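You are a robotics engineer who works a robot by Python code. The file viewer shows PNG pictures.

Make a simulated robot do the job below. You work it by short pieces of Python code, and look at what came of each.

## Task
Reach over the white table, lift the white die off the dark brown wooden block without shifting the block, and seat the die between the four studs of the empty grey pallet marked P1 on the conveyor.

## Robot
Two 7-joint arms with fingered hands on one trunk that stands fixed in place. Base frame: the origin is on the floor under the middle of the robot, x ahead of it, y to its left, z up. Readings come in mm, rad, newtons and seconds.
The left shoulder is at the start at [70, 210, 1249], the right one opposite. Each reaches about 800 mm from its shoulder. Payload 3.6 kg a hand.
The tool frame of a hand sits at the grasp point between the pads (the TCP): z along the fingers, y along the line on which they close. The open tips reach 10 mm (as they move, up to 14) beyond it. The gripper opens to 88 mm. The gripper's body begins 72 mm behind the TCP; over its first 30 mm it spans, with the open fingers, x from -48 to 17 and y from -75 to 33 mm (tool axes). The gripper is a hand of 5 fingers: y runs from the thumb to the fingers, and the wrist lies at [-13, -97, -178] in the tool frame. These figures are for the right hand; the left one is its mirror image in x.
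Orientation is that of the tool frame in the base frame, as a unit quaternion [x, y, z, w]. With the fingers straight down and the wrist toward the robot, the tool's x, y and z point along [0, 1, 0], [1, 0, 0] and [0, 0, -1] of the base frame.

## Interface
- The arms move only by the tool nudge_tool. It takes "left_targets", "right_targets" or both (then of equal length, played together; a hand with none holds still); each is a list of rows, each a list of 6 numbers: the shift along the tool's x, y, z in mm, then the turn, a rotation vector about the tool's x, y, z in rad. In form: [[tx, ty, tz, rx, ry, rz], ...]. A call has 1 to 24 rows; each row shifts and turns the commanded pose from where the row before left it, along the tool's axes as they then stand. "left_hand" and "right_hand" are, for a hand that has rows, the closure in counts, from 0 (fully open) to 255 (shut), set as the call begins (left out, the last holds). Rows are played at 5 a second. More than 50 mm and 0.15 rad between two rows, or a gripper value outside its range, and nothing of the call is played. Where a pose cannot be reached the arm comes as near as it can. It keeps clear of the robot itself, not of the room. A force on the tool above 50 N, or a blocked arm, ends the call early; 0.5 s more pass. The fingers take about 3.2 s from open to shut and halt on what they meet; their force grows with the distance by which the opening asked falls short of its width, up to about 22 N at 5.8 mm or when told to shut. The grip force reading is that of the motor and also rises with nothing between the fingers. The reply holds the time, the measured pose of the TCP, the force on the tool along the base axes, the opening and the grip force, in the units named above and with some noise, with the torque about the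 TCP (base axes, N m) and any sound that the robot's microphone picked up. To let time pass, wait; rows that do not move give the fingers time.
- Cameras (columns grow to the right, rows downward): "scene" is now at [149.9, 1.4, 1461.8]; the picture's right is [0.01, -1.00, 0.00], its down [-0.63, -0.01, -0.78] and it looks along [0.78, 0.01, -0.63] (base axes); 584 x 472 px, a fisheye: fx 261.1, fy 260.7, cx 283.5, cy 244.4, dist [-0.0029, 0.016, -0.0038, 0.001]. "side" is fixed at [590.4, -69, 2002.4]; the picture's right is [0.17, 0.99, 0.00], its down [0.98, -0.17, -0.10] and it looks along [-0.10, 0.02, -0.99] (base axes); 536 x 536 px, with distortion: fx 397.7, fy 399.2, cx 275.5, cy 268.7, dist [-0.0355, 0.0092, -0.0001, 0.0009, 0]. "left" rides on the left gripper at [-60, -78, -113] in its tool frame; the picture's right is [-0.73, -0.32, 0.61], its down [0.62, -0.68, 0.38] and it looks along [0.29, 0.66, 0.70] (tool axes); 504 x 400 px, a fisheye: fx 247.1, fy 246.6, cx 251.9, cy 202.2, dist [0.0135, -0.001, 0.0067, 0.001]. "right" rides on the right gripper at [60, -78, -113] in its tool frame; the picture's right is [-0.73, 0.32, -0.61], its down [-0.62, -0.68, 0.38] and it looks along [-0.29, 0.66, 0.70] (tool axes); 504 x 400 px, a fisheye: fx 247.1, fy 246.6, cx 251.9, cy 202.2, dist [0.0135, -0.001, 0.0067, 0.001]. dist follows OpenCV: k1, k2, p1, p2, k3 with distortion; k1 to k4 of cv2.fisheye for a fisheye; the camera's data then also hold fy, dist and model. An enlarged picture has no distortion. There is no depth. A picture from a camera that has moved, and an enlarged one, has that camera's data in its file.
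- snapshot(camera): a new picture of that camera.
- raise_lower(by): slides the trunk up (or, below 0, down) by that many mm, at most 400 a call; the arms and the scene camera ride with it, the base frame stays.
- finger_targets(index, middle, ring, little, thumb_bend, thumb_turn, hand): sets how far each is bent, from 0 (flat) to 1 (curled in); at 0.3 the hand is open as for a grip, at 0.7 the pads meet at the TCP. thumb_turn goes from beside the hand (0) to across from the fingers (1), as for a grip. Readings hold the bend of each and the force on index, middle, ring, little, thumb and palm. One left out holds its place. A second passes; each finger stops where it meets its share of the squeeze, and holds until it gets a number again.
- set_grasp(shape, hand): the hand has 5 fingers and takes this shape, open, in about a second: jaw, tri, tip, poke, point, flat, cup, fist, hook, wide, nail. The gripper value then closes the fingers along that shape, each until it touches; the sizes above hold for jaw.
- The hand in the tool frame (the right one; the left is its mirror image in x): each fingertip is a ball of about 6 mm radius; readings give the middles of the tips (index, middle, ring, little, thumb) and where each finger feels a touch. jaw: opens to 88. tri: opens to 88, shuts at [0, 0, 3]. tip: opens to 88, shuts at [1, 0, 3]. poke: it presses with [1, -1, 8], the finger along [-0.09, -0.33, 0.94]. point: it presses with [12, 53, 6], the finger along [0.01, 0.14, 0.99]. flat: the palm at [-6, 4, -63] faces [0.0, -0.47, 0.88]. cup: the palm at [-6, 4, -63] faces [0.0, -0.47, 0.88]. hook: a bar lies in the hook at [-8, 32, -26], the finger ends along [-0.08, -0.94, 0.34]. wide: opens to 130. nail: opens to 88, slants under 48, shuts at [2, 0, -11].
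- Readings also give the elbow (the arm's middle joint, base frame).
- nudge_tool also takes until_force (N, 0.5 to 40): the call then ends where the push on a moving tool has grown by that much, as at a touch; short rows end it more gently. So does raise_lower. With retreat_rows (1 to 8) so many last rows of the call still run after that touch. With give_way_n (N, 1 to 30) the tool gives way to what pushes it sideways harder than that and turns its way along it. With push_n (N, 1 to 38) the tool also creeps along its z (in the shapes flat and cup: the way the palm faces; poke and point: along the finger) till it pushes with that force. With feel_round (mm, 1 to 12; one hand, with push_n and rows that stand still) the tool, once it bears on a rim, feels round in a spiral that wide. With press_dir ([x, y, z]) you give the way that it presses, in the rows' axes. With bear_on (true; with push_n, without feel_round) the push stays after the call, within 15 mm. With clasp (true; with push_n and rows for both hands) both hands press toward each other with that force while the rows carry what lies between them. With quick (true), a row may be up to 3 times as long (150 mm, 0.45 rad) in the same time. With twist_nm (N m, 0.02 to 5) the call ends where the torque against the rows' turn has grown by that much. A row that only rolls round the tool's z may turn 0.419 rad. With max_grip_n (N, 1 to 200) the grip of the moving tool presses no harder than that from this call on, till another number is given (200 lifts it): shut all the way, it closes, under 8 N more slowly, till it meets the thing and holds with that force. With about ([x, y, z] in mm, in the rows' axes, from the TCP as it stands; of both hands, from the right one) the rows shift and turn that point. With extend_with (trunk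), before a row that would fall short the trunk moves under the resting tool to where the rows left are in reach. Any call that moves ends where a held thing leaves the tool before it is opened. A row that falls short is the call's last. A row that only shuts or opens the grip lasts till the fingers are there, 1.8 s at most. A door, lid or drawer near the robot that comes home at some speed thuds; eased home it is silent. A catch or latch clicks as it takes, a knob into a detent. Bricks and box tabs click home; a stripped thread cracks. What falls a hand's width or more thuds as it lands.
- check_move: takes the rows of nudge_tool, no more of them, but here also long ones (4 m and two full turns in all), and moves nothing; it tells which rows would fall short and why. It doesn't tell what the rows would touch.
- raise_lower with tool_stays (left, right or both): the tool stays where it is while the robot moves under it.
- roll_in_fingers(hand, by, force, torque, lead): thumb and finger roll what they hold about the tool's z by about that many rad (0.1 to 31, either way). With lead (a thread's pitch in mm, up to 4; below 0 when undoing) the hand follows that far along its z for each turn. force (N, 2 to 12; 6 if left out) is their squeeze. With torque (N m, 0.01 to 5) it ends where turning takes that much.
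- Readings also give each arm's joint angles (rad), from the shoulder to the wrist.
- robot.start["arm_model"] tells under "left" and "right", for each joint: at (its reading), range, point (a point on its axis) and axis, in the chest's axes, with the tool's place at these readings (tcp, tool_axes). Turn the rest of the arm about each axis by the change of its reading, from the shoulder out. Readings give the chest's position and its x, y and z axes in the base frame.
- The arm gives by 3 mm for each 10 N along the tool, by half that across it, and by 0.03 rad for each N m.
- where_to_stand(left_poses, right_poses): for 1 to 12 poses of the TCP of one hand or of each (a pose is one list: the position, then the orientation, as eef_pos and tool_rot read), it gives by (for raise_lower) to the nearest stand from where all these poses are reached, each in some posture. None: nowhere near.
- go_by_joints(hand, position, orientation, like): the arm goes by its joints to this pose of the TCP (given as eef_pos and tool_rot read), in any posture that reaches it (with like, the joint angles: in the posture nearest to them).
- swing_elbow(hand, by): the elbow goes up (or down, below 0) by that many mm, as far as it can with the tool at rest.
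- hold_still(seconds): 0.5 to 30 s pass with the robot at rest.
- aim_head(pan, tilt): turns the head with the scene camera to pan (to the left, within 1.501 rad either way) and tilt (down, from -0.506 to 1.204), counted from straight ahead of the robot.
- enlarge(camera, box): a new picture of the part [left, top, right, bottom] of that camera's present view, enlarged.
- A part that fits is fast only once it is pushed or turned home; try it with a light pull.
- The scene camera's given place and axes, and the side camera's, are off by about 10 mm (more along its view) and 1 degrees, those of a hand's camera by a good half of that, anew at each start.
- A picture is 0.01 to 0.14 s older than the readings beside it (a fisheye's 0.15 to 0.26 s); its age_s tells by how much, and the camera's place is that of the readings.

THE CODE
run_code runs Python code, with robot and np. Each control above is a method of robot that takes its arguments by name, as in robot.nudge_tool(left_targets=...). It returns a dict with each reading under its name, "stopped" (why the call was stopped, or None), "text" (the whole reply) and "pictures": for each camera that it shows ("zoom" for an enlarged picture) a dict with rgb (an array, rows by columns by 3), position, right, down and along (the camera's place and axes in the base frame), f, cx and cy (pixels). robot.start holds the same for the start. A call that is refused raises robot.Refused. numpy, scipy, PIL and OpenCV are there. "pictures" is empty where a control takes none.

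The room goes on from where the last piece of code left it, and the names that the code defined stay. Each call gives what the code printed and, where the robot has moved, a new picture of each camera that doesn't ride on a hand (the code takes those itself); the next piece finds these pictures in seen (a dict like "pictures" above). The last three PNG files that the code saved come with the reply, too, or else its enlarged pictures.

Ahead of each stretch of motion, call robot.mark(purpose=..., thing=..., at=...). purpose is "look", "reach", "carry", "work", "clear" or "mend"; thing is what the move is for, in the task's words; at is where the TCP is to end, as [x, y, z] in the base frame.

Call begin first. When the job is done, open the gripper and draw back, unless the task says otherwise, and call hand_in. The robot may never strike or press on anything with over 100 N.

Request:
begin()

```text
The code runs in /workdir/runs/start0.
time: 0.0
left_eef_pos: [465.8, 441.4, 1094.7]
left_tool_rot: [0.707, 0.708, -0.001, 0.0]
left_wrist_force: [0.5, 0.3, 0.2]
left_torque: [-0.03, 0.01, 0.03]
left_width: 87.7
left_gripper_force: 0.0
left_shape: jaw
left_bend: [0.3, 0.3, 0.3, 0.3, 0.3, 0.97]
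left_finger forces: [0.0, 0.0, 0.1, 0.0, 0.0, 0.0]
left_fingertips: [[-5.4, 48.8, 1.4], [8.7, 49.1, 2.5], [23.0, 49.2, 0.3], [36.2, 47.6, -16.3], [0.9, -50.1, 0.8]]
left_joint angles: [0.887, 1.644, -0.843, 1.948, 1.4, -0.988, 0.389]
left_elbow: [82.3, 518.5, 1262.2]
right_eef_pos: [469.2, -324.4, 1188.0]
right_tool_rot: [0.707, 0.707, -0.001, -0.001]
right_wrist_force: [0.1, 0.1, 0.7]
right_torque: [0.0, 0.02, 0.0]
right_width: 87.7
right_gripper_force: 0.0
right_shape: jaw
right_bend: [0.3, 0.3, 0.3, 0.3, 0.3, 0.97]
right_finger forces: [0.1, 0.0, 0.0, 0.0, 0.1, 0.0]
right_fingertips: [[4.9, 49.1, 1.8], [-9.3, 50.6, 2.6], [-23.0, 50.2, 0.1], [-35.9, 47.9, -15.7], [0.2, -50.7, 0.4]]
right_joint angles: [-0.131, 2.032, 0.288, 2.108, 1.597, -0.948, 0.773]
right_elbow: [115.9, -483.0, 1387.6]
trunk travel left (down, up): [-785.0, 155.0]
chest position: [1.8, 1.3, 1248.7]
chest axes: [[1.0, -0.0002, -0.0017], [0.0002, 1.0, -0.0003], [0.0017, 0.0003, 1.0]]
head pan, tilt: [0.01, 0.681]
at 0 s; pictures: scene, side
```

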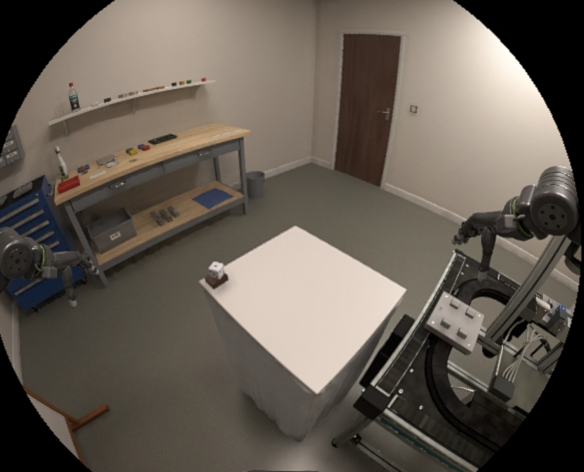

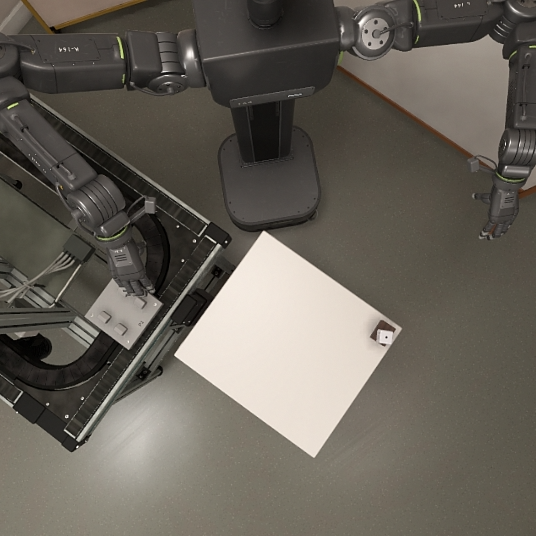

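```python
from PIL import Image
import json
def save(p,name):
    Image.fromarray(p['rgb']).save(name)
def meta(p): return {k:(np.round(v,4).tolist() if not isinstance(v,str) else v) for k,v in p.items() if k!='rgb'}
print(robot.start.keys())
for c in robot.start['pictures']: print(c, meta(robot.start['pictures'][c]))
z1=robot.enlarge(camera='scene',box=[190,245,245,300]); z2=robot.enlarge(camera='side',box=[355,305,415,365])
z3=robot.enlarge(camera='scene',box=[410,275,500,365])
for z,n in ((z1,'a'),(z2,'b'),(z3,'c')):
    p=z['pictures']['zoom']; print(meta(p),p['rgb'].shape); save(p,n+'.png')
print(z1['text'])
print(robot.start['arm_model'])
```

```text
dict_keys(['stopped', 'text', 'time', 'left_eef_pos', 'left_tool_rot', 'left_wrist_force', 'left_torque', 'left_width', 'left_gripper_force', 'left_shape', 'left_bend', 'left_finger forces', 'left_fingertips', 'left_joint angles', 'left_elbow', 'right_eef_pos', 'right_tool_rot', 'right_wrist_force', 'right_torque', 'right_width', 'right_gripper_force', 'right_shape', 'right_bend', 'right_finger forces', 'right_fingertips', 'right_joint angles', 'right_elbow', 'trunk travel left (down, up)', 'chest position', 'chest axes', 'head pan, tilt', 'pictures', 'arm_model'])
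scene {'position': [149.9, 1.4, 1461.8], 'right': [0.0101, -0.9999, 0.0003], 'down': [-0.6302, -0.0066, -0.7764], 'along': [0.7764, 0.0077, -0.6302], 'f': 261.1, 'cx': 283.5, 'cy': 244.4, 'fy': 260.7, 'dist': [-0.0029, 0.016, -0.0038, 0.001], 'model': 'fisheye', 'age_s': 0.248}
right {'position': [389.9, -264.1, 1303.4], 'right': [0.3233, -0.7257, 0.6073], 'down': [-0.6819, -0.6236, -0.3822], 'along': [0.6561, -0.2906, -0.6964], 'f': 247.1, 'cx': 251.9, 'cy': 202.2, 'fy': 246.6, 'dist': [0.0135, -0.001, 0.0067, 0.001], 'model': 'fisheye', 'age_s': 0.223}
left {'position': [389.2, 382.0, 1207.7], 'right': [-0.3248, -0.7248, -0.6076], 'down': [-0.68, 0.6255, -0.3828], 'along': [0.6574, 0.2888, -0.6961], 'f': 247.1, 'cx': 251.9, 'cy': 202.2, 'fy': 246.6, 'dist': [0.0135, -0.001, 0.0067, 0.001], 'model': 'fisheye', 'age_s': 0.213}
side {'position': [590.4, -69.0, 2002.4], 'right': [0.1702, 0.9854, 0.0], 'down': [0.9801, -0.1693, -0.1035], 'along': [-0.102, 0.0176, -0.9946], 'f': 397.7, 'cx': 275.5, 'cy': 268.7, 'fy': 399.2, 'dist': [-0.0355, 0.0092, -0.0001, 0.0009, 0.0], 'model': 'radial', 'age_s': 0.057}
{'position': [149.9, 1.4, 1461.8], 'right': [0.0101, -0.9999, 0.0003], 'down': [-0.6302, -0.0066, -0.7764], 'along': [0.7764, 0.0077, -0.6302], 'f': 2178.6, 'cx': 867.8, 'cy': 42.2, 'age_s': 0.248} (584, 584, 3)
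{'position': [590.4, -69.0, 2002.4], 'right': [0.1702, 0.9854, 0.0], 'down': [0.9801, -0.1693, -0.1035], 'along': [-0.102, 0.0176, -0.9946], 'f': 3515.9, 'cx': -704.0, 'cy': -318.7, 'age_s': 0.057} (536, 536, 3)
{'position': [149.9, 1.4, 1461.8], 'right': [0.0101, -0.9999, 0.0003], 'down': [-0.6302, -0.0066, -0.7764], 'along': [0.7764, 0.0077, -0.6302], 'f': 869.2, 'cx': -459.7, 'cy': -55.1, 'age_s': 0.248} (584, 584, 3)
8.34 times; it has an f, cx and cy of its own
{'left': {'at': [0.88733, 1.6434, -0.84317, 1.94744, 1.39958, -0.98733, 0.38868], 'range': [[-1.15192, 2.96706], [-0.40143, 2.56563], [-2.56563, 2.56563], [0.03491, 2.51327], [-2.86234, 2.86234], [-1.41372, 1.41372], [-3.00197, 3.00197]], 'point': [[67.9, 141.9, 0.3], [67.9, 209.9, 0.3], [62.7, 301.7, 4.6], [79.7, 517.4, 15.8], [177.2, 515.5, 20.1], [365.0, 452.8, 25.4], [398.2, 452.8, -18.5]], 'axis': [[0.0, -1.0, -0.0003], [0.6302, -0.0003, 0.7764], [0.0563, -0.9974, -0.046], [0.0445, 0.0485, -0.9978], [-0.9482, 0.3165, -0.0269], [-0.3024, -0.9252, -0.2292], [-0.6037, -0.0002, 0.7972]], 'slides': [False, False, False, False, False, False, False], 'tcp': [462.3, 440.3, -152.2], 'tool_axes': [[0.0003, 1.0, 0.0005], [1.0, -0.0003, 0.0023], [0.0023, 0.0005, -1.0]]}, 'right': {'at': [-0.13055, 2.03174, 0.2878, 2.10749, 1.59733, -0.94719, 0.77266], 'range': [[-1.15192, 2.96706], [-0.40143, 2.56563], [-2.56563, 2.56563], [0.03491, 2.51327], [-2.86234, 2.86234], [-1.41372, 1.41372], [-3.00197, 3.00197]], 'point': [[67.9, -142.8, 0.2], [67.9, -210.7, 0.2], [73.2, -293.1, 40.8], [114.1, -481.8, 139.2], [206.2, -449.6, 141.5], [367.8, -337.4, 118.8], [401.0, -337.4, 74.9]], 'axis': [[0.0, -1.0, -0.0003], [-0.9917, 0.0, 0.1284], [0.0571, -0.8958, 0.4408], [-0.1712, 0.4262, 0.8883], [0.816, 0.5665, -0.1145], [0.5564, -0.7163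, 0.4211], [0.6036, 0.0001, -0.7973]], 'slides': [False, False, False, False, False, False, False], 'tcp': [465.1, -324.7, -58.8], 'tool_axes': [[0.0001, 1.0, 0.0003], [1.0, -0.0001, 0.0022], [0.0022, 0.0003, -1.0]]}}
at 0 s; pictures: a.png, b.png, c.png
```

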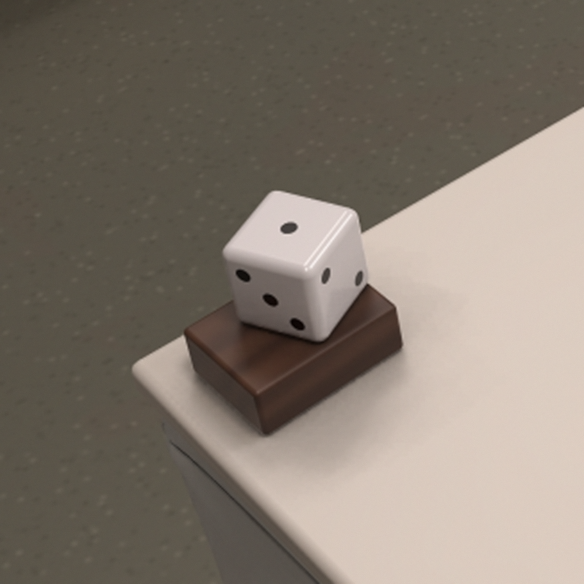

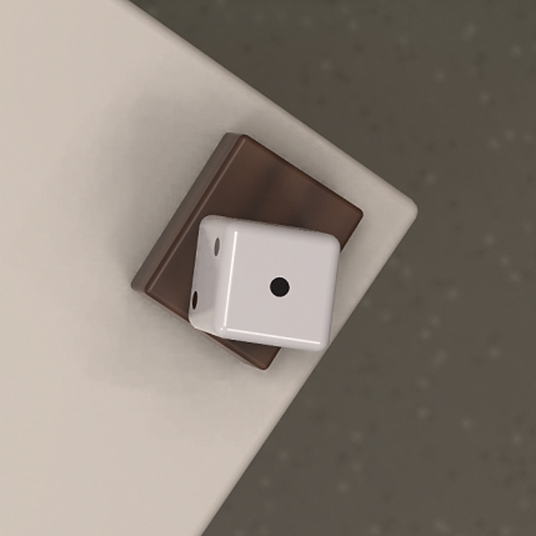

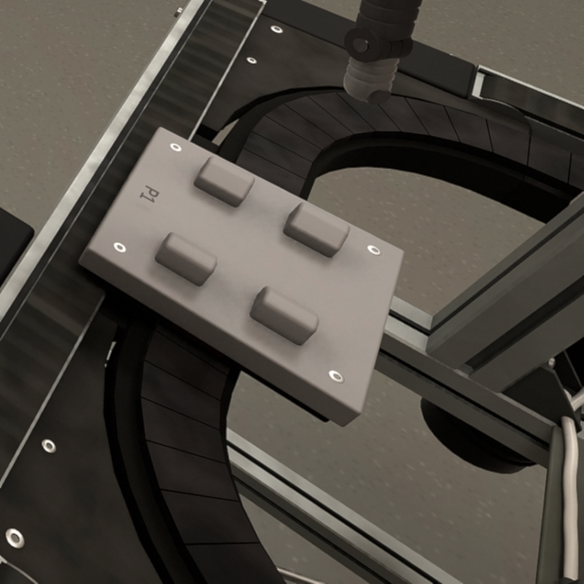

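```python
z4=robot.enlarge(camera='side',box=[75,265,175,365])
save(z4['pictures']['zoom'],'a.png'); print(meta(z4['pictures']['zoom']))
pr=robot.snapshot(camera='right')['pictures']['right']; pl=robot.snapshot(camera='left')['pictures']['left']
save(pr,'b.png');save(pl,'c.png')
```

```text
{'position': [590.4, -69.0, 2002.4], 'right': [0.1702, 0.9854, 0.0], 'down': [0.9801, -0.1693, -0.1035], 'along': [-0.102, 0.0176, -0.9946], 'f': 2087.9, 'cx': 1065.2, 'cy': 22.8, 'age_s': 0.057}
at 0 s; pictures: a.png, b.png, c.png
```

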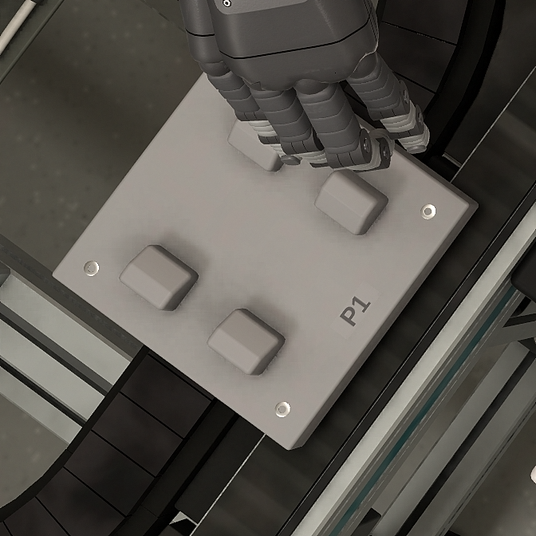

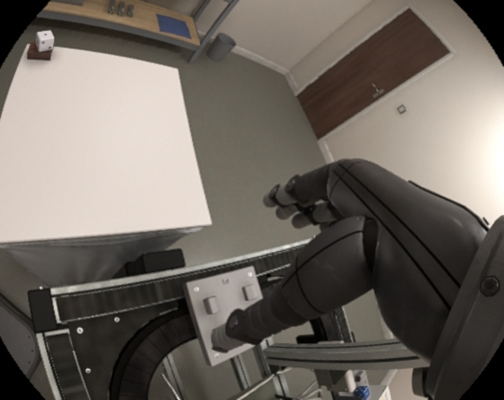

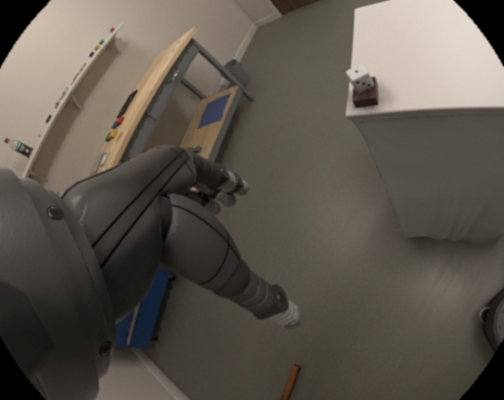

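```python
z5=robot.enlarge(camera='left',box=[335,55,395,115]); z6=robot.enlarge(camera='right',box=[15,18,70,73]); z7=robot.enlarge(camera='right',box=[170,255,290,375])
for z,n in ((z5,'a'),(z6,'b'),(z7,'c')):
    p=z['pictures']['zoom']; print(meta(p),p['rgb'].shape); save(p,n+'.png')
Z=lambda z:z['pictures']['zoom']
import cv2
def ray(p,u,v):
    f=p['f'];fy=p.get('fy',f)
    if 'dist' in p:
        K=np.array([[f,0,p['cx']],[0,fy,p['cy']],[0,0,1.]])
        pt=np.array([[[u,v]]],float)
        x,y=(cv2.fisheye.undistortPoints(pt,K,np.array(p['dist'])) if p['model']=='fisheye' else cv2.undistortPoints(pt,K,np.array(p['dist'])))[0,0]
    else: x,y=(u-p['cx'])/f,(v-p['cy'])/fy
    d=np.array(p['right'])*x+np.array(p['down'])*y+np.array(p['along'])
    return np.array(p['position'],float),d/np.linalg.norm(d)
def tri(*rs):
    A=sum(np.eye(3)-np.outer(d,d) for o,d in rs);b=sum((np.eye(3)-np.outer(d,d))@o for o,d in rs)
    X=np.linalg.solve(A,b);return X.round(1),[round(float(np.linalg.norm(np.cross(X-o,d))),1) for o,d in rs]
def onz(r,z):
    o,d=r;return o+d*(z-o[2])/d[2]
print(tri(ray(Z(z1),289,228),ray(Z(z2),279,287)))
print(tri(ray(Z(z3),176,147),ray(Z(z4),283,409)))
print(tri(ray(Z(z3),120,247),ray(Z(z4),429,211)))
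print(tri(ray(Z(z3),374,250),ray(Z(z4),91,268)))
```

```text
{'position': [389.2, 382.0, 1207.7], 'right': [-0.3248, -0.7248, -0.6076], 'down': [-0.68, 0.6255, -0.3828], 'along': [0.6574, 0.2888, -0.6961], 'f': 1291.5, 'cx': -467.9, 'cy': 998.5, 'age_s': 0.213} (504, 504, 3)
{'position': [389.9, -264.1, 1303.4], 'right': [0.3233, -0.7257, 0.6073], 'down': [-0.6819, -0.6236, -0.3822], 'along': [0.6561, -0.2906, -0.6964], 'f': 353.2, 'cx': 757.3, 'cy': 757.3, 'age_s': 0.223} (504, 504, 3)
{'position': [389.9, -264.1, 1303.4], 'right': [0.3233, -0.7257, 0.6073], 'down': [-0.6819, -0.6236, -0.3822], 'along': [0.6561, -0.2906, -0.6964], 'f': 769.2, 'cx': 339.2, 'cy': -167.9, 'age_s': 0.223} (504, 504, 3)
(array([713. , 214.4, 917. ]), [0.4, 0.4])
(array([ 601.9, -498.2,  891. ]), [10.5, 10.5])
(array([ 512.2, -408.6,  889.6]), [10.5, 10.5])
(array([ 510.3, -587.9,  892.7]), [11.1, 11.1])
at 0 s; pictures: a.png, b.png, c.png
```

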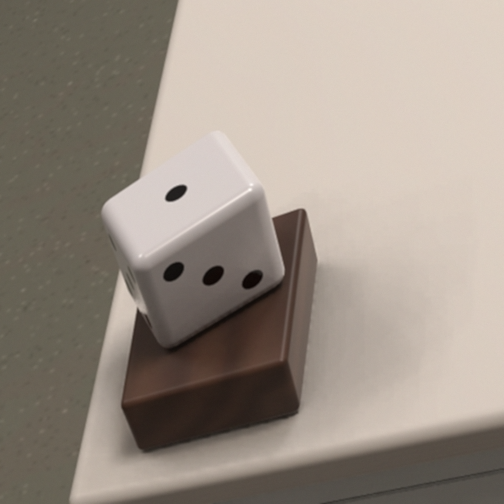

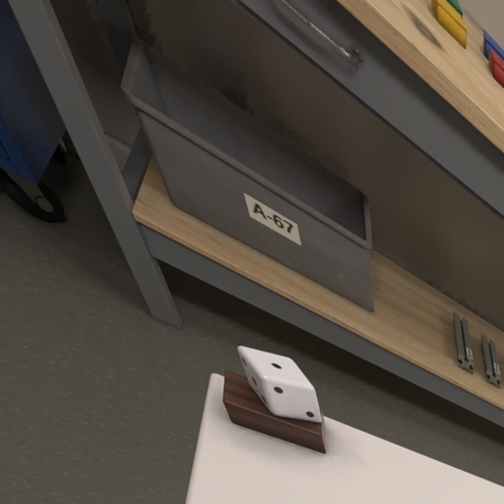

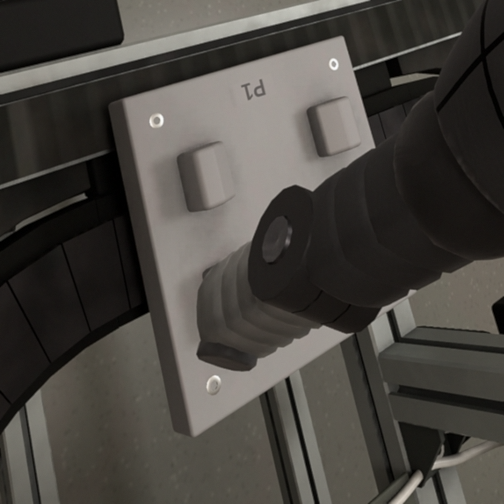

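```python
def proj(p,X):
    X=np.atleast_2d(np.array(X,float))-np.array(p['position'])
    c=np.c_[X@np.array(p['right']),X@np.array(p['down']),X@np.array(p['along'])]
    f=p['f'];fy=p.get('fy',f);K=np.array([[f,0,p['cx']],[0,fy,p['cy']],[0,0,1.]])
    if 'dist' not in p: return np.c_[f*c[:,0]/c[:,2]+p['cx'],fy*c[:,1]/c[:,2]+p['cy']]
    if p['model']=='fisheye': return cv2.fisheye.projectPoints(c[None],np.zeros(3),np.zeros(3),K,np.array(p['dist']))[0][0]
    return cv2.projectPoints(c,np.zeros(3),np.zeros(3),K,np.array(p['dist']))[0][:,0]
def zoom(cam,u,v,h): return Z(robot.enlarge(camera=cam,box=[int(u-h),int(v-h),int(u+h),int(v+h)]))
def mosaic(ps,name,cols=2):
    S=max(p['rgb'].shape[0] for p in ps); S=600
    rows=(len(ps)+cols-1)//cols
    M=np.zeros((rows*S,cols*S,3),np.uint8)
    for i,p in enumerate(ps):
        a=p['rgb'];M[i//cols*S:i//cols*S+a.shape[0],i%cols*S:i%cols*S+a.shape[1]]=a
    Image.fromarray(M).save(name)
from scipy.spatial.transform import Rotation as Rot
st=robot.start
def tips(r,h): return np.array(r[h+'_eef_pos'])+Rot.from_quat(r[h+'_tool_rot']).apply(r[h+'_fingertips'])
def marked(p,X,col=(255,0,0)):
    q=dict(p);a=p['rgb'].copy()
    for u,v in proj(p,X): cv2.circle(a,(int(round(u)),int(round(v))),3,col,1)
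    q['rgb']=a;return q
h1=zoom('side',135,282,25);h2=zoom('side',492,215,35);h3=zoom('scene',475,255,35);h4=zoom('scene',82,280,35)
mosaic([marked(h1,tips(st,'right')),marked(h2,tips(st,'left')),marked(h3,tips(st,'right')),marked(h4,tips(st,'left'))],'a.png')
h5=zoom('right',265,270,105);h6=zoom('left',255,255,95)
mosaic([marked(h5,tips(st,'right')),marked(h6,tips(st,'left'))],'b.png')
print(tri(ray(Z(z1),289,228),ray(Z(z2),279,287),ray(Z(z5),176,193),ray(Z(z6),276,365)))
print(tri(ray(Z(z3),176,147),ray(Z(z4),283,409),ray(Z(z7),333,64)))
print(tri(ray(Z(z3),120,247),ray(Z(z4),429,211),ray(Z(z7),156,121)))
```

```text
(array([716.3, 212.4, 927. ]), [9.5, 4.4, 8.3, 6.0])
(array([ 603.9, -496. ,  897.7]), [12.7, 9.8, 7.5])
(array([ 515.9, -408.4,  893.3]), [12.6, 10.0, 8.2])
at 0 s; pictures: a.png, b.png
```

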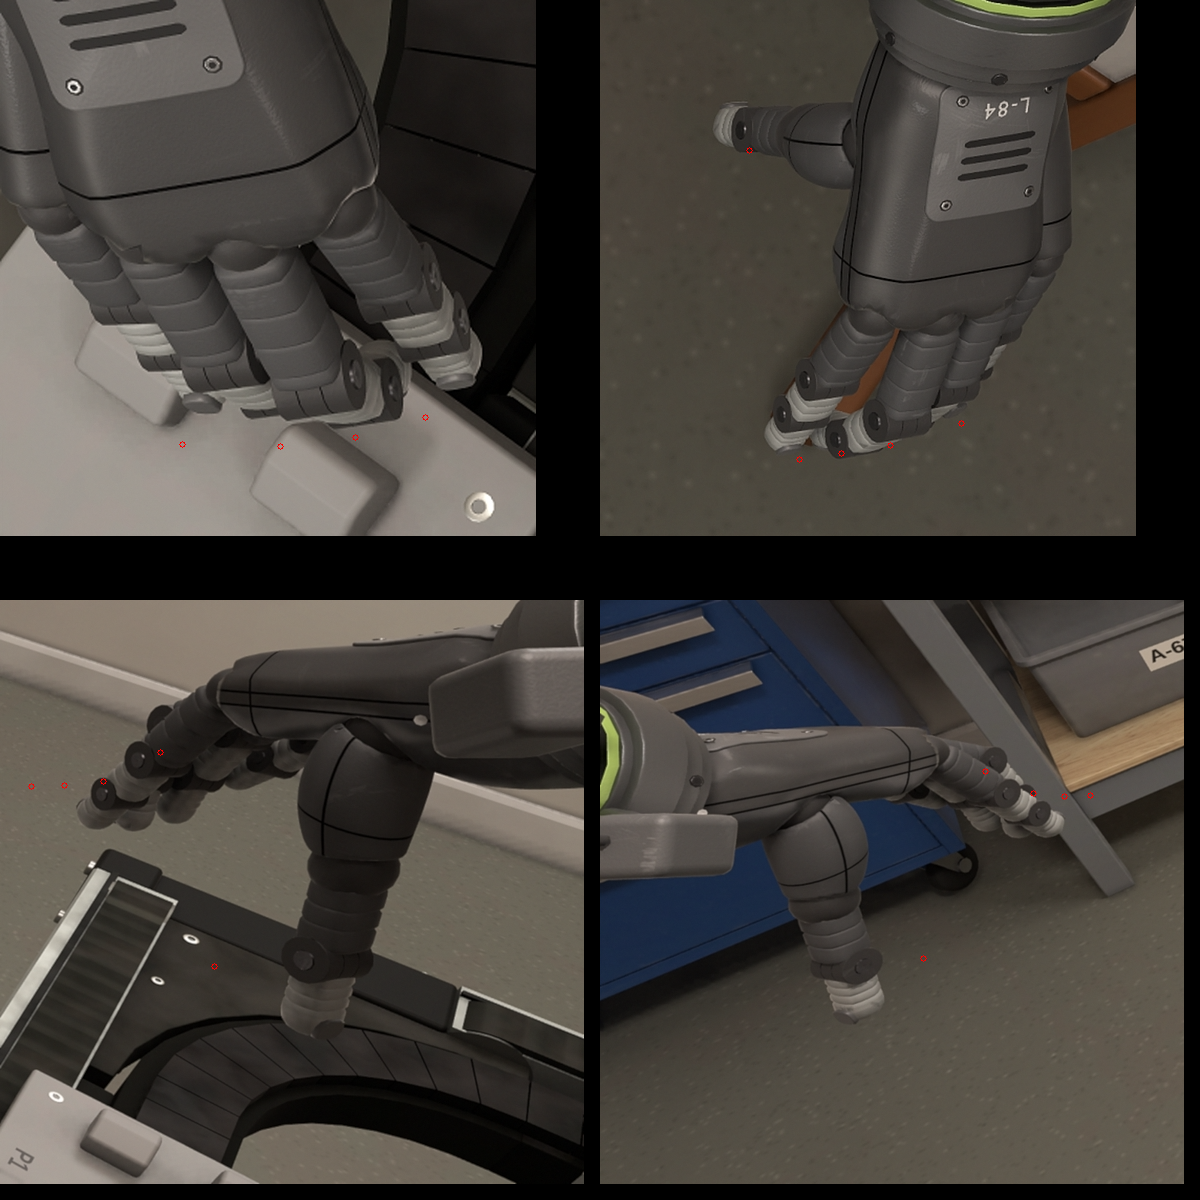

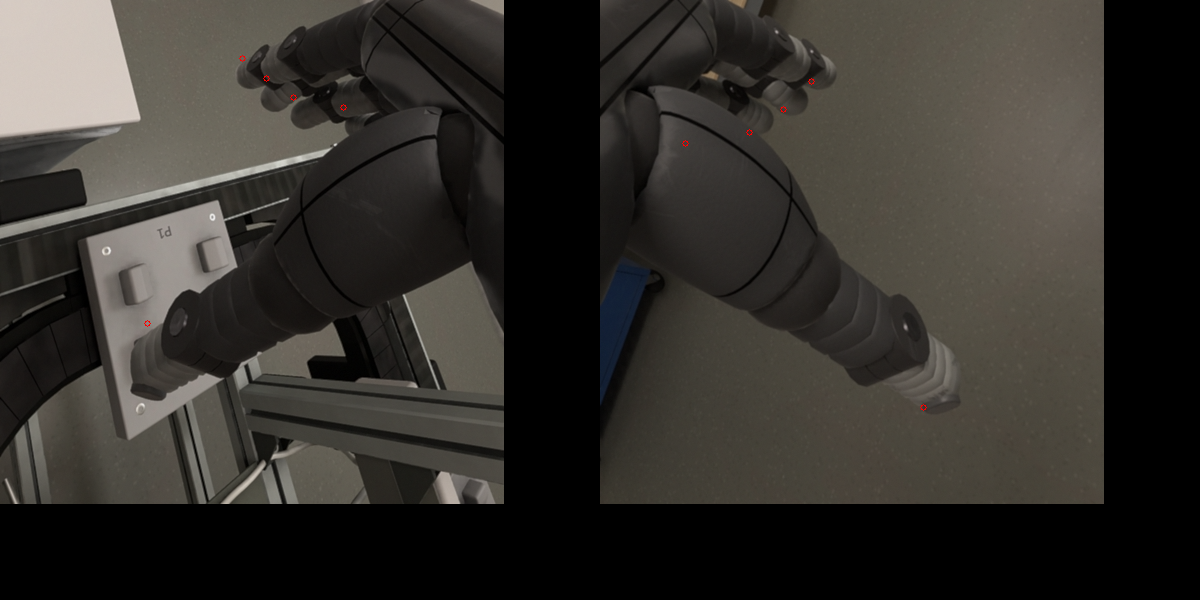

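```python
def marked(p,X,col=(255,0,0)):
    q=dict(p);a=np.ascontiguousarray(p['rgb']).copy()
    for i,(u,v) in enumerate(proj(p,X)):
        cv2.drawMarker(a,(int(round(u)),int(round(v))),col,cv2.MARKER_CROSS,10,2)
    q['rgb']=a;return q
def bright(p,g=0.6):
    q=dict(p);q['rgb']=(255*(p['rgb']/255.)**g).astype(np.uint8);return q
for p,h in ((h1,'right'),(h2,'left'),(h3,'right'),(h4,'left'),(h5,'right'),(h6,'left')):
    print(p['f'],p['cx'],p['cy'],proj(p,tips(st,h)).round().tolist())
mosaic([marked(bright(h5),tips(st,'right')),marked(bright(h6),tips(st,'left'))],'b.png')
t=[zoom('side',263,232,15),zoom('side',176,354,15),zoom('side',314,457,15),zoom('scene',317,392,15),zoom('scene',405,290,15),zoom('scene',296,227,15)]
mosaic(t,'a.png',3)
t2=[zoom('right',211,224,15),zoom('right',178,69,15),zoom('left',355,10,10),zoom('right',401,109,12),zoom('scene',413,109,12),zoom('left',348,113,12)]
mosaic(t2,'c.png',3)
```

```text
4196.8 1759.1 127.0 [[425.0, 417.0], [355.0, 437.0], [280.0, 446.0], [182.0, 444.0], [328.0, -82.0]]
2954.1 -1356.1 670.1 [[199.0, 459.0], [241.0, 453.0], [290.0, 445.0], [361.0, 423.0], [149.0, 150.0]]
1162.9 -794.1 226.3 [[31.0, 186.0], [64.0, 185.0], [103.0, 181.0], [160.0, 152.0], [214.0, 366.0]]
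1030.6 1346.2 89.3 [[490.0, 195.0], [464.0, 196.0], [433.0, 193.0], [385.0, 171.0], [323.0, 358.0]]
459.8 215.5 78.2 [[242.0, 58.0], [266.0, 78.0], [293.0, 97.0], [343.0, 107.0], [147.0, 323.0]]
546.5 242.7 104.3 [[211.0, 81.0], [183.0, 109.0], [149.0, 132.0], [85.0, 143.0], [323.0, 407.0]]
at 0 s; pictures: b.png, a.png, c.png
```

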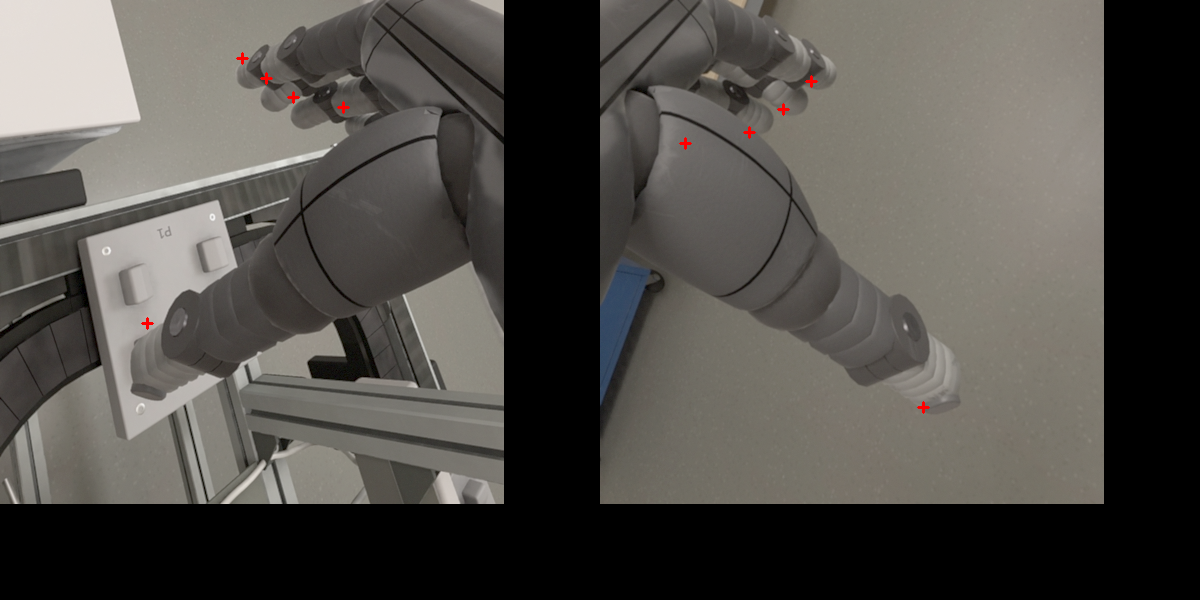

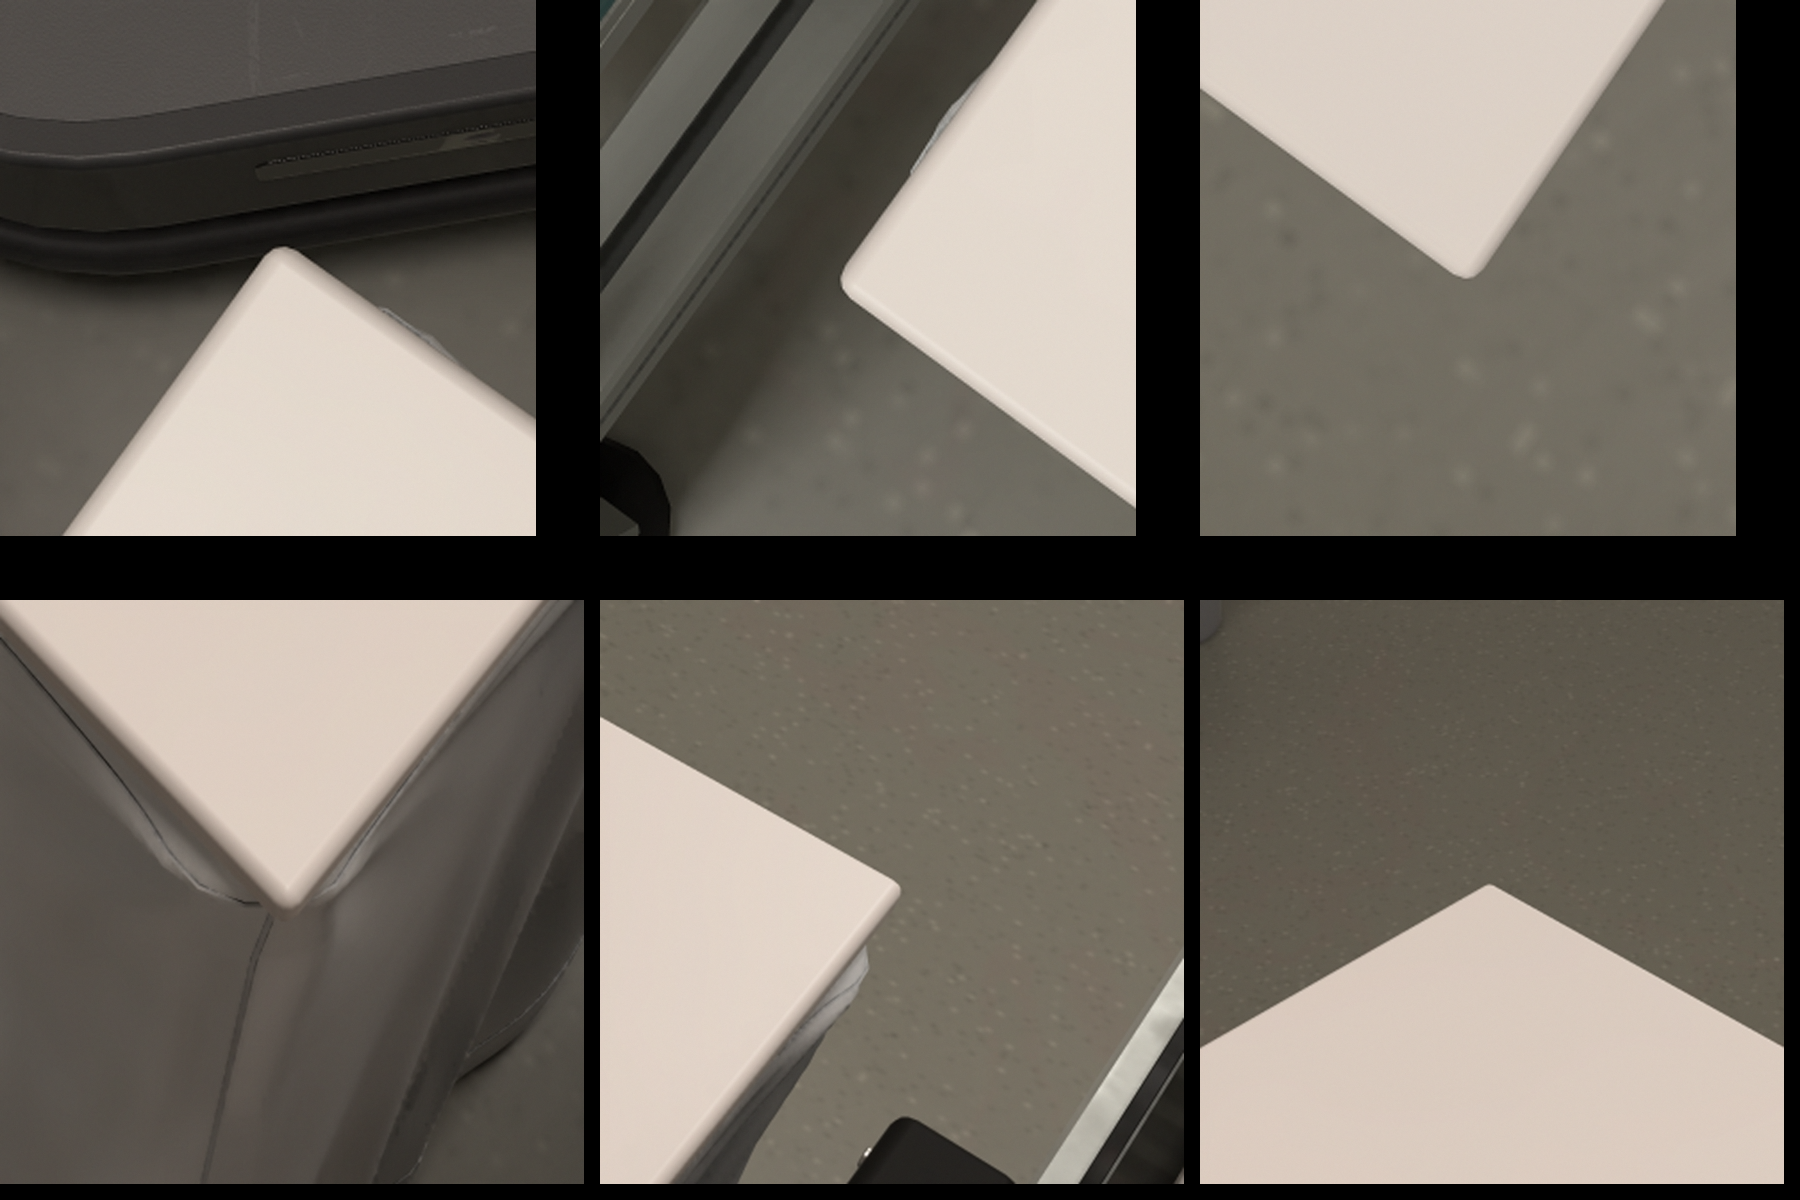

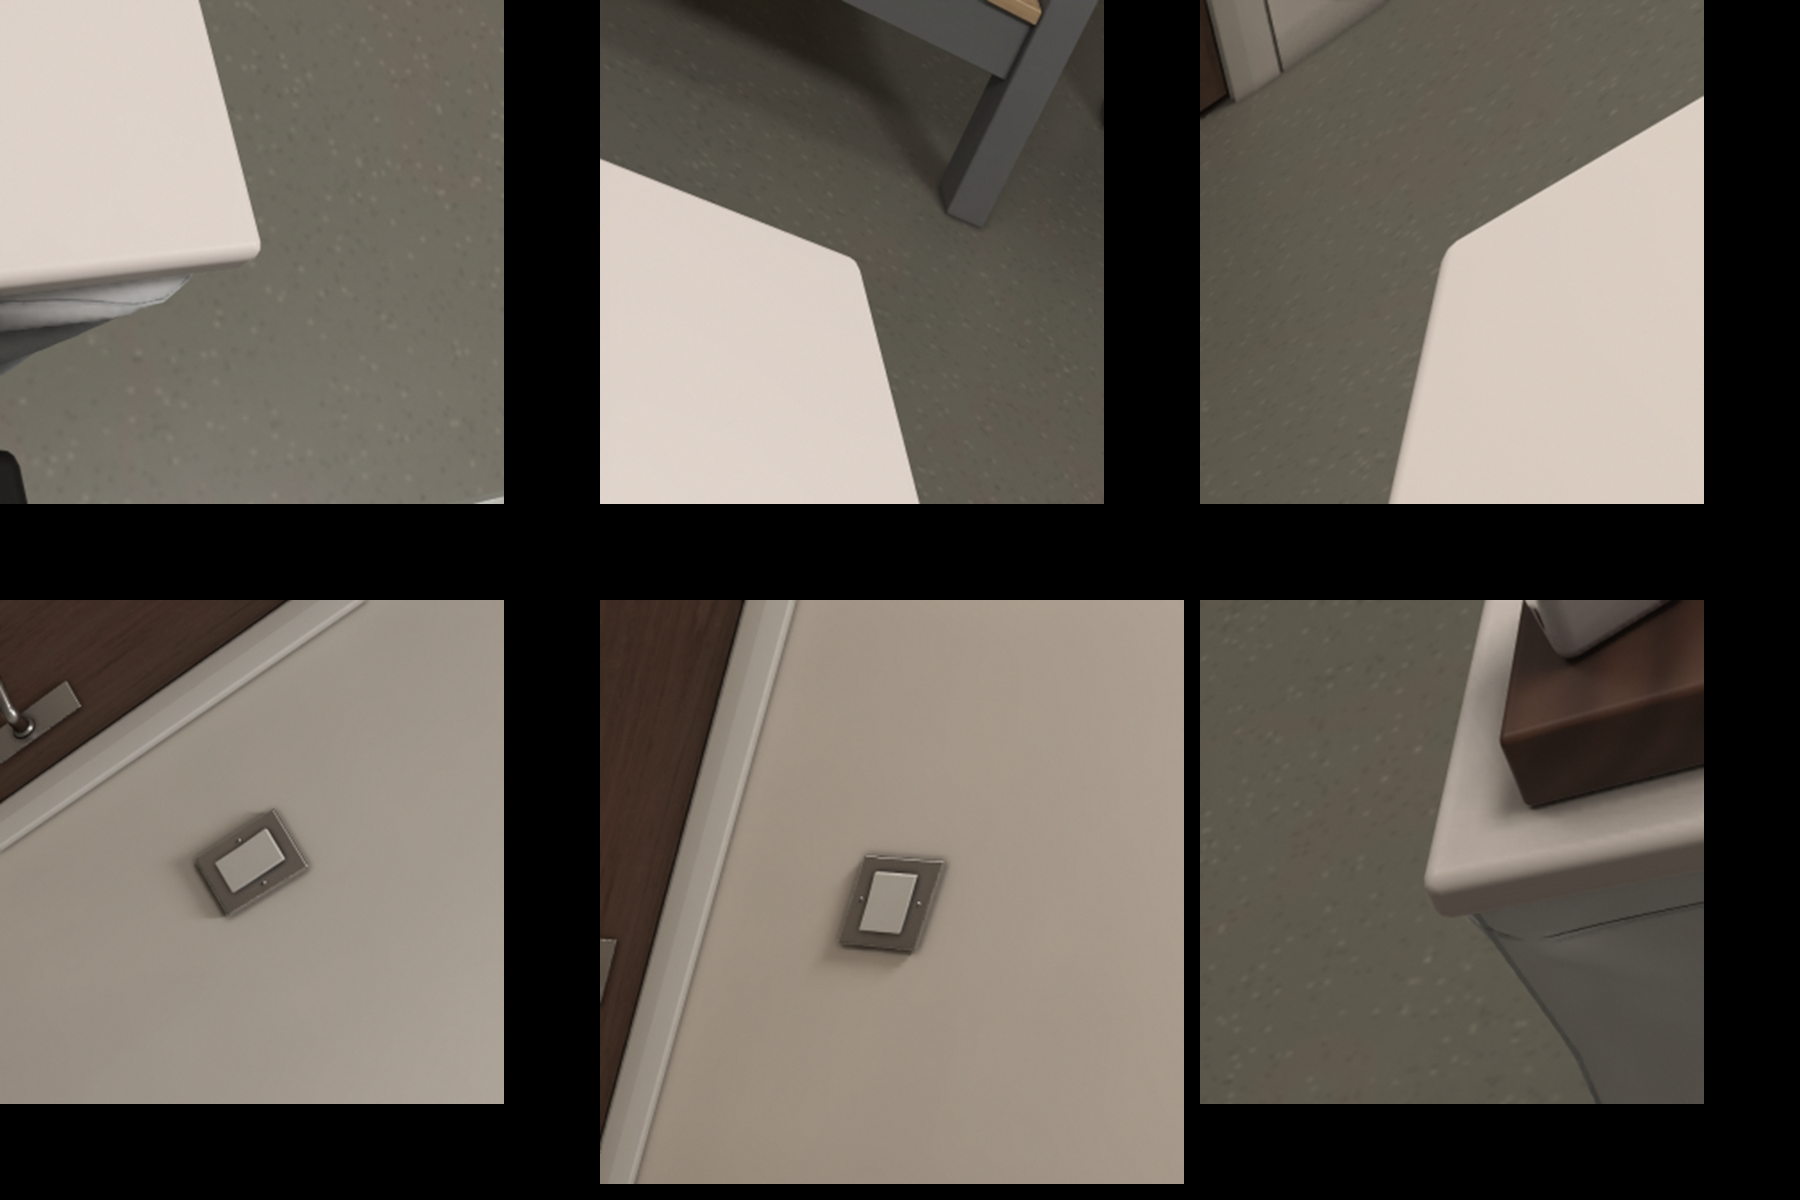

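```python
from scipy.optimize import least_squares
OBS=[];KN={}
def ob(cam,p,name,u,v,s=0.6): OBS.append((cam,{k:w for k,w in p.items() if k!='rgb'},name,u,v,s))
for h in('left','right'):
    for n,X in zip('imrlt',tips(st,h)): KN[h[0]+'0'+n]=X
for n,u,v in (('i',250,76),('m',274,97),('r',305,116),('t',152,375)): ob('right',h5,'r0'+n,u,v,1.2)
for n,u,v in (('i',223,73),('m',193,99),('r',159,119),('t',336,388)): ob('left',h6,'l0'+n,u,v,1.2)
for n,u,v in (('i',96,211),('m',136,212),('r',176,204),('t',314,408)): ob('scene',h3,'r0'+n,u,v,1.5)
for n,u,v in (('i',448,222),('t',257,398)): ob('scene',h4,'l0'+n,u,v,1.5)
ob('side',h1,'r0i',452,362,1.5);ob('side',h2,'l0i',182,434,1.5);ob('side',h2,'l0t',130,124,1.5)
ob('scene',Z(z1),'pip',289,228,.3);ob('side',Z(z2),'pip',279,287,.3);ob('left',Z(z5),'pip',176,193,.3);ob('right',Z(z6),'pip',276,365,.5)
ob('scene',Z(z3),'R1',176,147);ob('side',Z(z4),'R1',283,409);ob('right',Z(z7),'R1',333,64)
ob('scene',Z(z3),'R2',120,247);ob('side',Z(z4),'R2',429,211);ob('right',Z(z7),'R2',156,121)
ob('scene',Z(z3),'R3',374,250);ob('side',Z(z4),'R3',91,268)
ob('scene',Z(z3),'R4',336,376);ob('right',Z(z7),'R4',213,385)
ob('side',t[0],'Tn',283,268,1);ob('scene',t[3],'Tn',288,292,1)
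ob('side',t[1],'Tr',262,280,1);ob('scene',t[4],'Tr',289,290,1);ob('right',t2[0],'Tr',249,243,1)
ob('side',t[2],'Tf',266,258,1);ob('scene',t[5],'Tf',290,293,1);ob('right',t2[1],'Tf',250,268,1);ob('left',t2[2],'Tf',262,259,1)
ob('side',Z(z2),'Tl',405,210,1);ob('scene',Z(z1),'Tl',141,368,1);ob('left',t2[5],'Tl',241,278,1);ob('right',Z(z6),'Tl',216,380,1.5)
ob('right',t2[3],'sw',250,260,3);ob('scene',t2[4],'sw',288,302,3)
ob('scene',Z(z1),'p3m',270,300,.3);ob('left',Z(z5),'p3m',213,275,.3)
ob('scene',Z(z1),'p3a',243,275,.3);ob('left',Z(z5),'p3a',174,271,.3)
ob('scene',Z(z1),'p3b',297,324,.3);ob('left',Z(z5),'p3b',252,279,.3)
ob('scene',Z(z1),'p2a',325,275,.3);ob('right',Z(z6),'p2a',278,390,.5);ob('side',Z(z2),'p2a',217,246,.4)
ob('scene',Z(z1),'p2b',359,278,.3);ob('right',Z(z6),'p2b',310,414,.5);ob('side',Z(z2),'p2b',194,299,.4)
CAMS=['scene','side','left','right']
CAL={c:np.zeros(6) for c in CAMS}
def corr(cam,p,e=None):
    e=CAL[cam] if e is None else e
    R=np.array([p['right'],p['down'],p['along']],float).T
    q=dict(p);q['position']=np.array(p['position'])+R@e[:3];R2=R@Rot.from_rotvec(e[3:]).as_matrix()
    q['right'],q['down'],q['along']=R2.T;return q
def BA(verbose=True):
    names=sorted({o[2] for o in OBS}-set(KN))
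    X0=[tri(*[ray(corr(o[0],o[1]),o[3],o[4]) for o in OBS if o[2]==n])[0] for n in names]
    loc=[]
    for c,p,n,u,v,s in OBS:
        R=np.array([p['right'],p['down'],p['along']],float).T
        loc.append((R,np.array(p['position'],float),R.T@ray(p,u,v)[1]))
    def res(x,show=False):
        E={c:x[6*i:6*i+6] for i,c in enumerate(CAMS)};P=dict(KN);P.update({n:x[24+3*i:27+3*i] for i,n in enumerate(names)})
        RE={c:Rot.from_rotvec(E[c][3:]).as_matrix() for c in CAMS}
        r=[]
        for (c,p,n,u,v,s),(R,o,dl) in zip(OBS,loc):
            d=R@RE[c]@dl;w=np.cross(P[n]-o-R@E[c][:3],d);r+=list(w/s)
            if show and np.linalg.norm(w)>1.2*s: print('  res',c,n,round(np.linalg.norm(w),1))
        for c in CAMS:
            k=1 if c in('scene','side') else .6
            r+=list(E[c][:3]/(k*np.array([8,8,14])))+list(E[c][3:]/(k*.015))
        for g in (['Tn','Tr','Tf','Tl'],['R1','R2','R3','R4']):
            zz=np.array([P[n][2] for n in g]);r+=list((zz-zz.mean())/.5)
        return np.array(r)
    x0=np.r_[np.concatenate([CAL[c] for c in CAMS]),np.concatenate(X0)]
    s=least_squares(res,x0,x_scale='jac');res(s.x,verbose)
    sd=np.sqrt(np.diag(np.linalg.inv(s.jac.T@s.jac)))
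    for i,c in enumerate(CAMS):
        CAL[c]=s.x[6*i:6*i+6]
        if verbose: print(c,CAL[c][:3].round(1),np.degrees(CAL[c][3:]).round(2))
    P={n:s.x[24+3*i:27+3*i] for i,n in enumerate(names)}
    if verbose:
        for i,n in enumerate(names): print(n,P[n].round(1),sd[24+3*i:27+3*i].round(1))
    return P
P=BA()
```

```text
res right r0t 1.6
  res right Tl 2.3
scene [-3.6 -3.6 28.6] [ 0.87 -0.06 -0.08]
side [ -5.8  -2.1 -13.3] [-0.87  0.28 -0.18]
left [-3.6  1.8 -3.9] [-0.5   0.22 -0.23]
right [-3.8 -6.2  6.9] [ 0.34  0.22 -0.08]
R1 [ 624.8 -495.9  892.3] [1.8 1.9 2.2]
R2 [ 534.2 -405.2  892.4] [1.5 1.4 2.2]
R3 [ 534.2 -586.3  892.3] [1.7 2.3 2.3]
R4 [ 443.8 -495.5  892.3] [1.5 1.9 2.3]
Tf [1027.   -34.1  863.8] [3.2 1.1 2.4]
Tl [719.2 274.8 864. ] [1.9 1.2 2.3]
Tn [376.7 -67.6 863.8] [1.3 1.  2.4]
Tr [ 684.5 -375.2  863.9] [1.9 1.6 2.4]
p2a [714.4 199.1 917.1] [1.5 0.9 1.8]
p2b [731.4 193.2 899.3] [1.6 0.9 1.9]
p3a [714.3 227.5 917. ] [1.6 0.9 1.8]
p3b [708.9 210.6 898.9] [1.7 0.9 1.9]
p3m [711.5 219.1 908. ] [1.6 0.9 1.8]
pip [728.8 213.4 926. ] [1.5 0.9 1.7]
sw [ 3187.3 -1496.9  1130.5] [96.8 45.4 12.1]
at 0 s; pictures: none, as the robot has not moved
```

```python
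def ortho(cam,p,c,z,half,sc,yaw=0):
    q=corr(cam,p);n=int(2*half*sc)
    a=np.array([np.cos(yaw),np.sin(yaw),0]);b=np.array([-np.sin(yaw),np.cos(yaw),0])
    jj,ii=np.meshgrid(np.arange(n),np.arange(n))
    X=np.array([c[0],c[1],z])+(half-ii.ravel()/sc)[:,None]*a+(half-jj.ravel()/sc)[:,None]*b
    uv=proj(q,X).astype(np.float32)
    im=cv2.remap(np.ascontiguousarray(p['rgb']),uv[:,0].reshape(n,n),uv[:,1].reshape(n,n),cv2.INTER_CUBIC)
    return {'rgb':im}
PC=np.mean([P['R%d'%i] for i in (1,2,3,4)],0);print(PC)
z8=zoom('scene',455,322,31)
mosaic([ortho('side',Z(z4),PC,892,100,3,np.pi/4),ortho('scene',z8,PC,892,100,3,np.pi/4),ortho('right',Z(z7),PC,892,100,3,np.pi/4),
        ortho('side',Z(z4),PC,908,100,3,np.pi/4),ortho('scene',z8,PC,908,100,3,np.pi/4),ortho('right',Z(z7),PC,908,100,3,np.pi/4)],'a.png',3)
w1=zoom('scene',495,300,88);w2=zoom('side',110,290,110);w3=zoom('right',330,320,79)
mosaic([bright(w1,.8),bright(w2,.8),bright(w3,.8),z8],'b.png')
```

```text
[ 534.2152975  -495.72006408  892.33188186]
at 0 s; pictures: a.png, b.png
```

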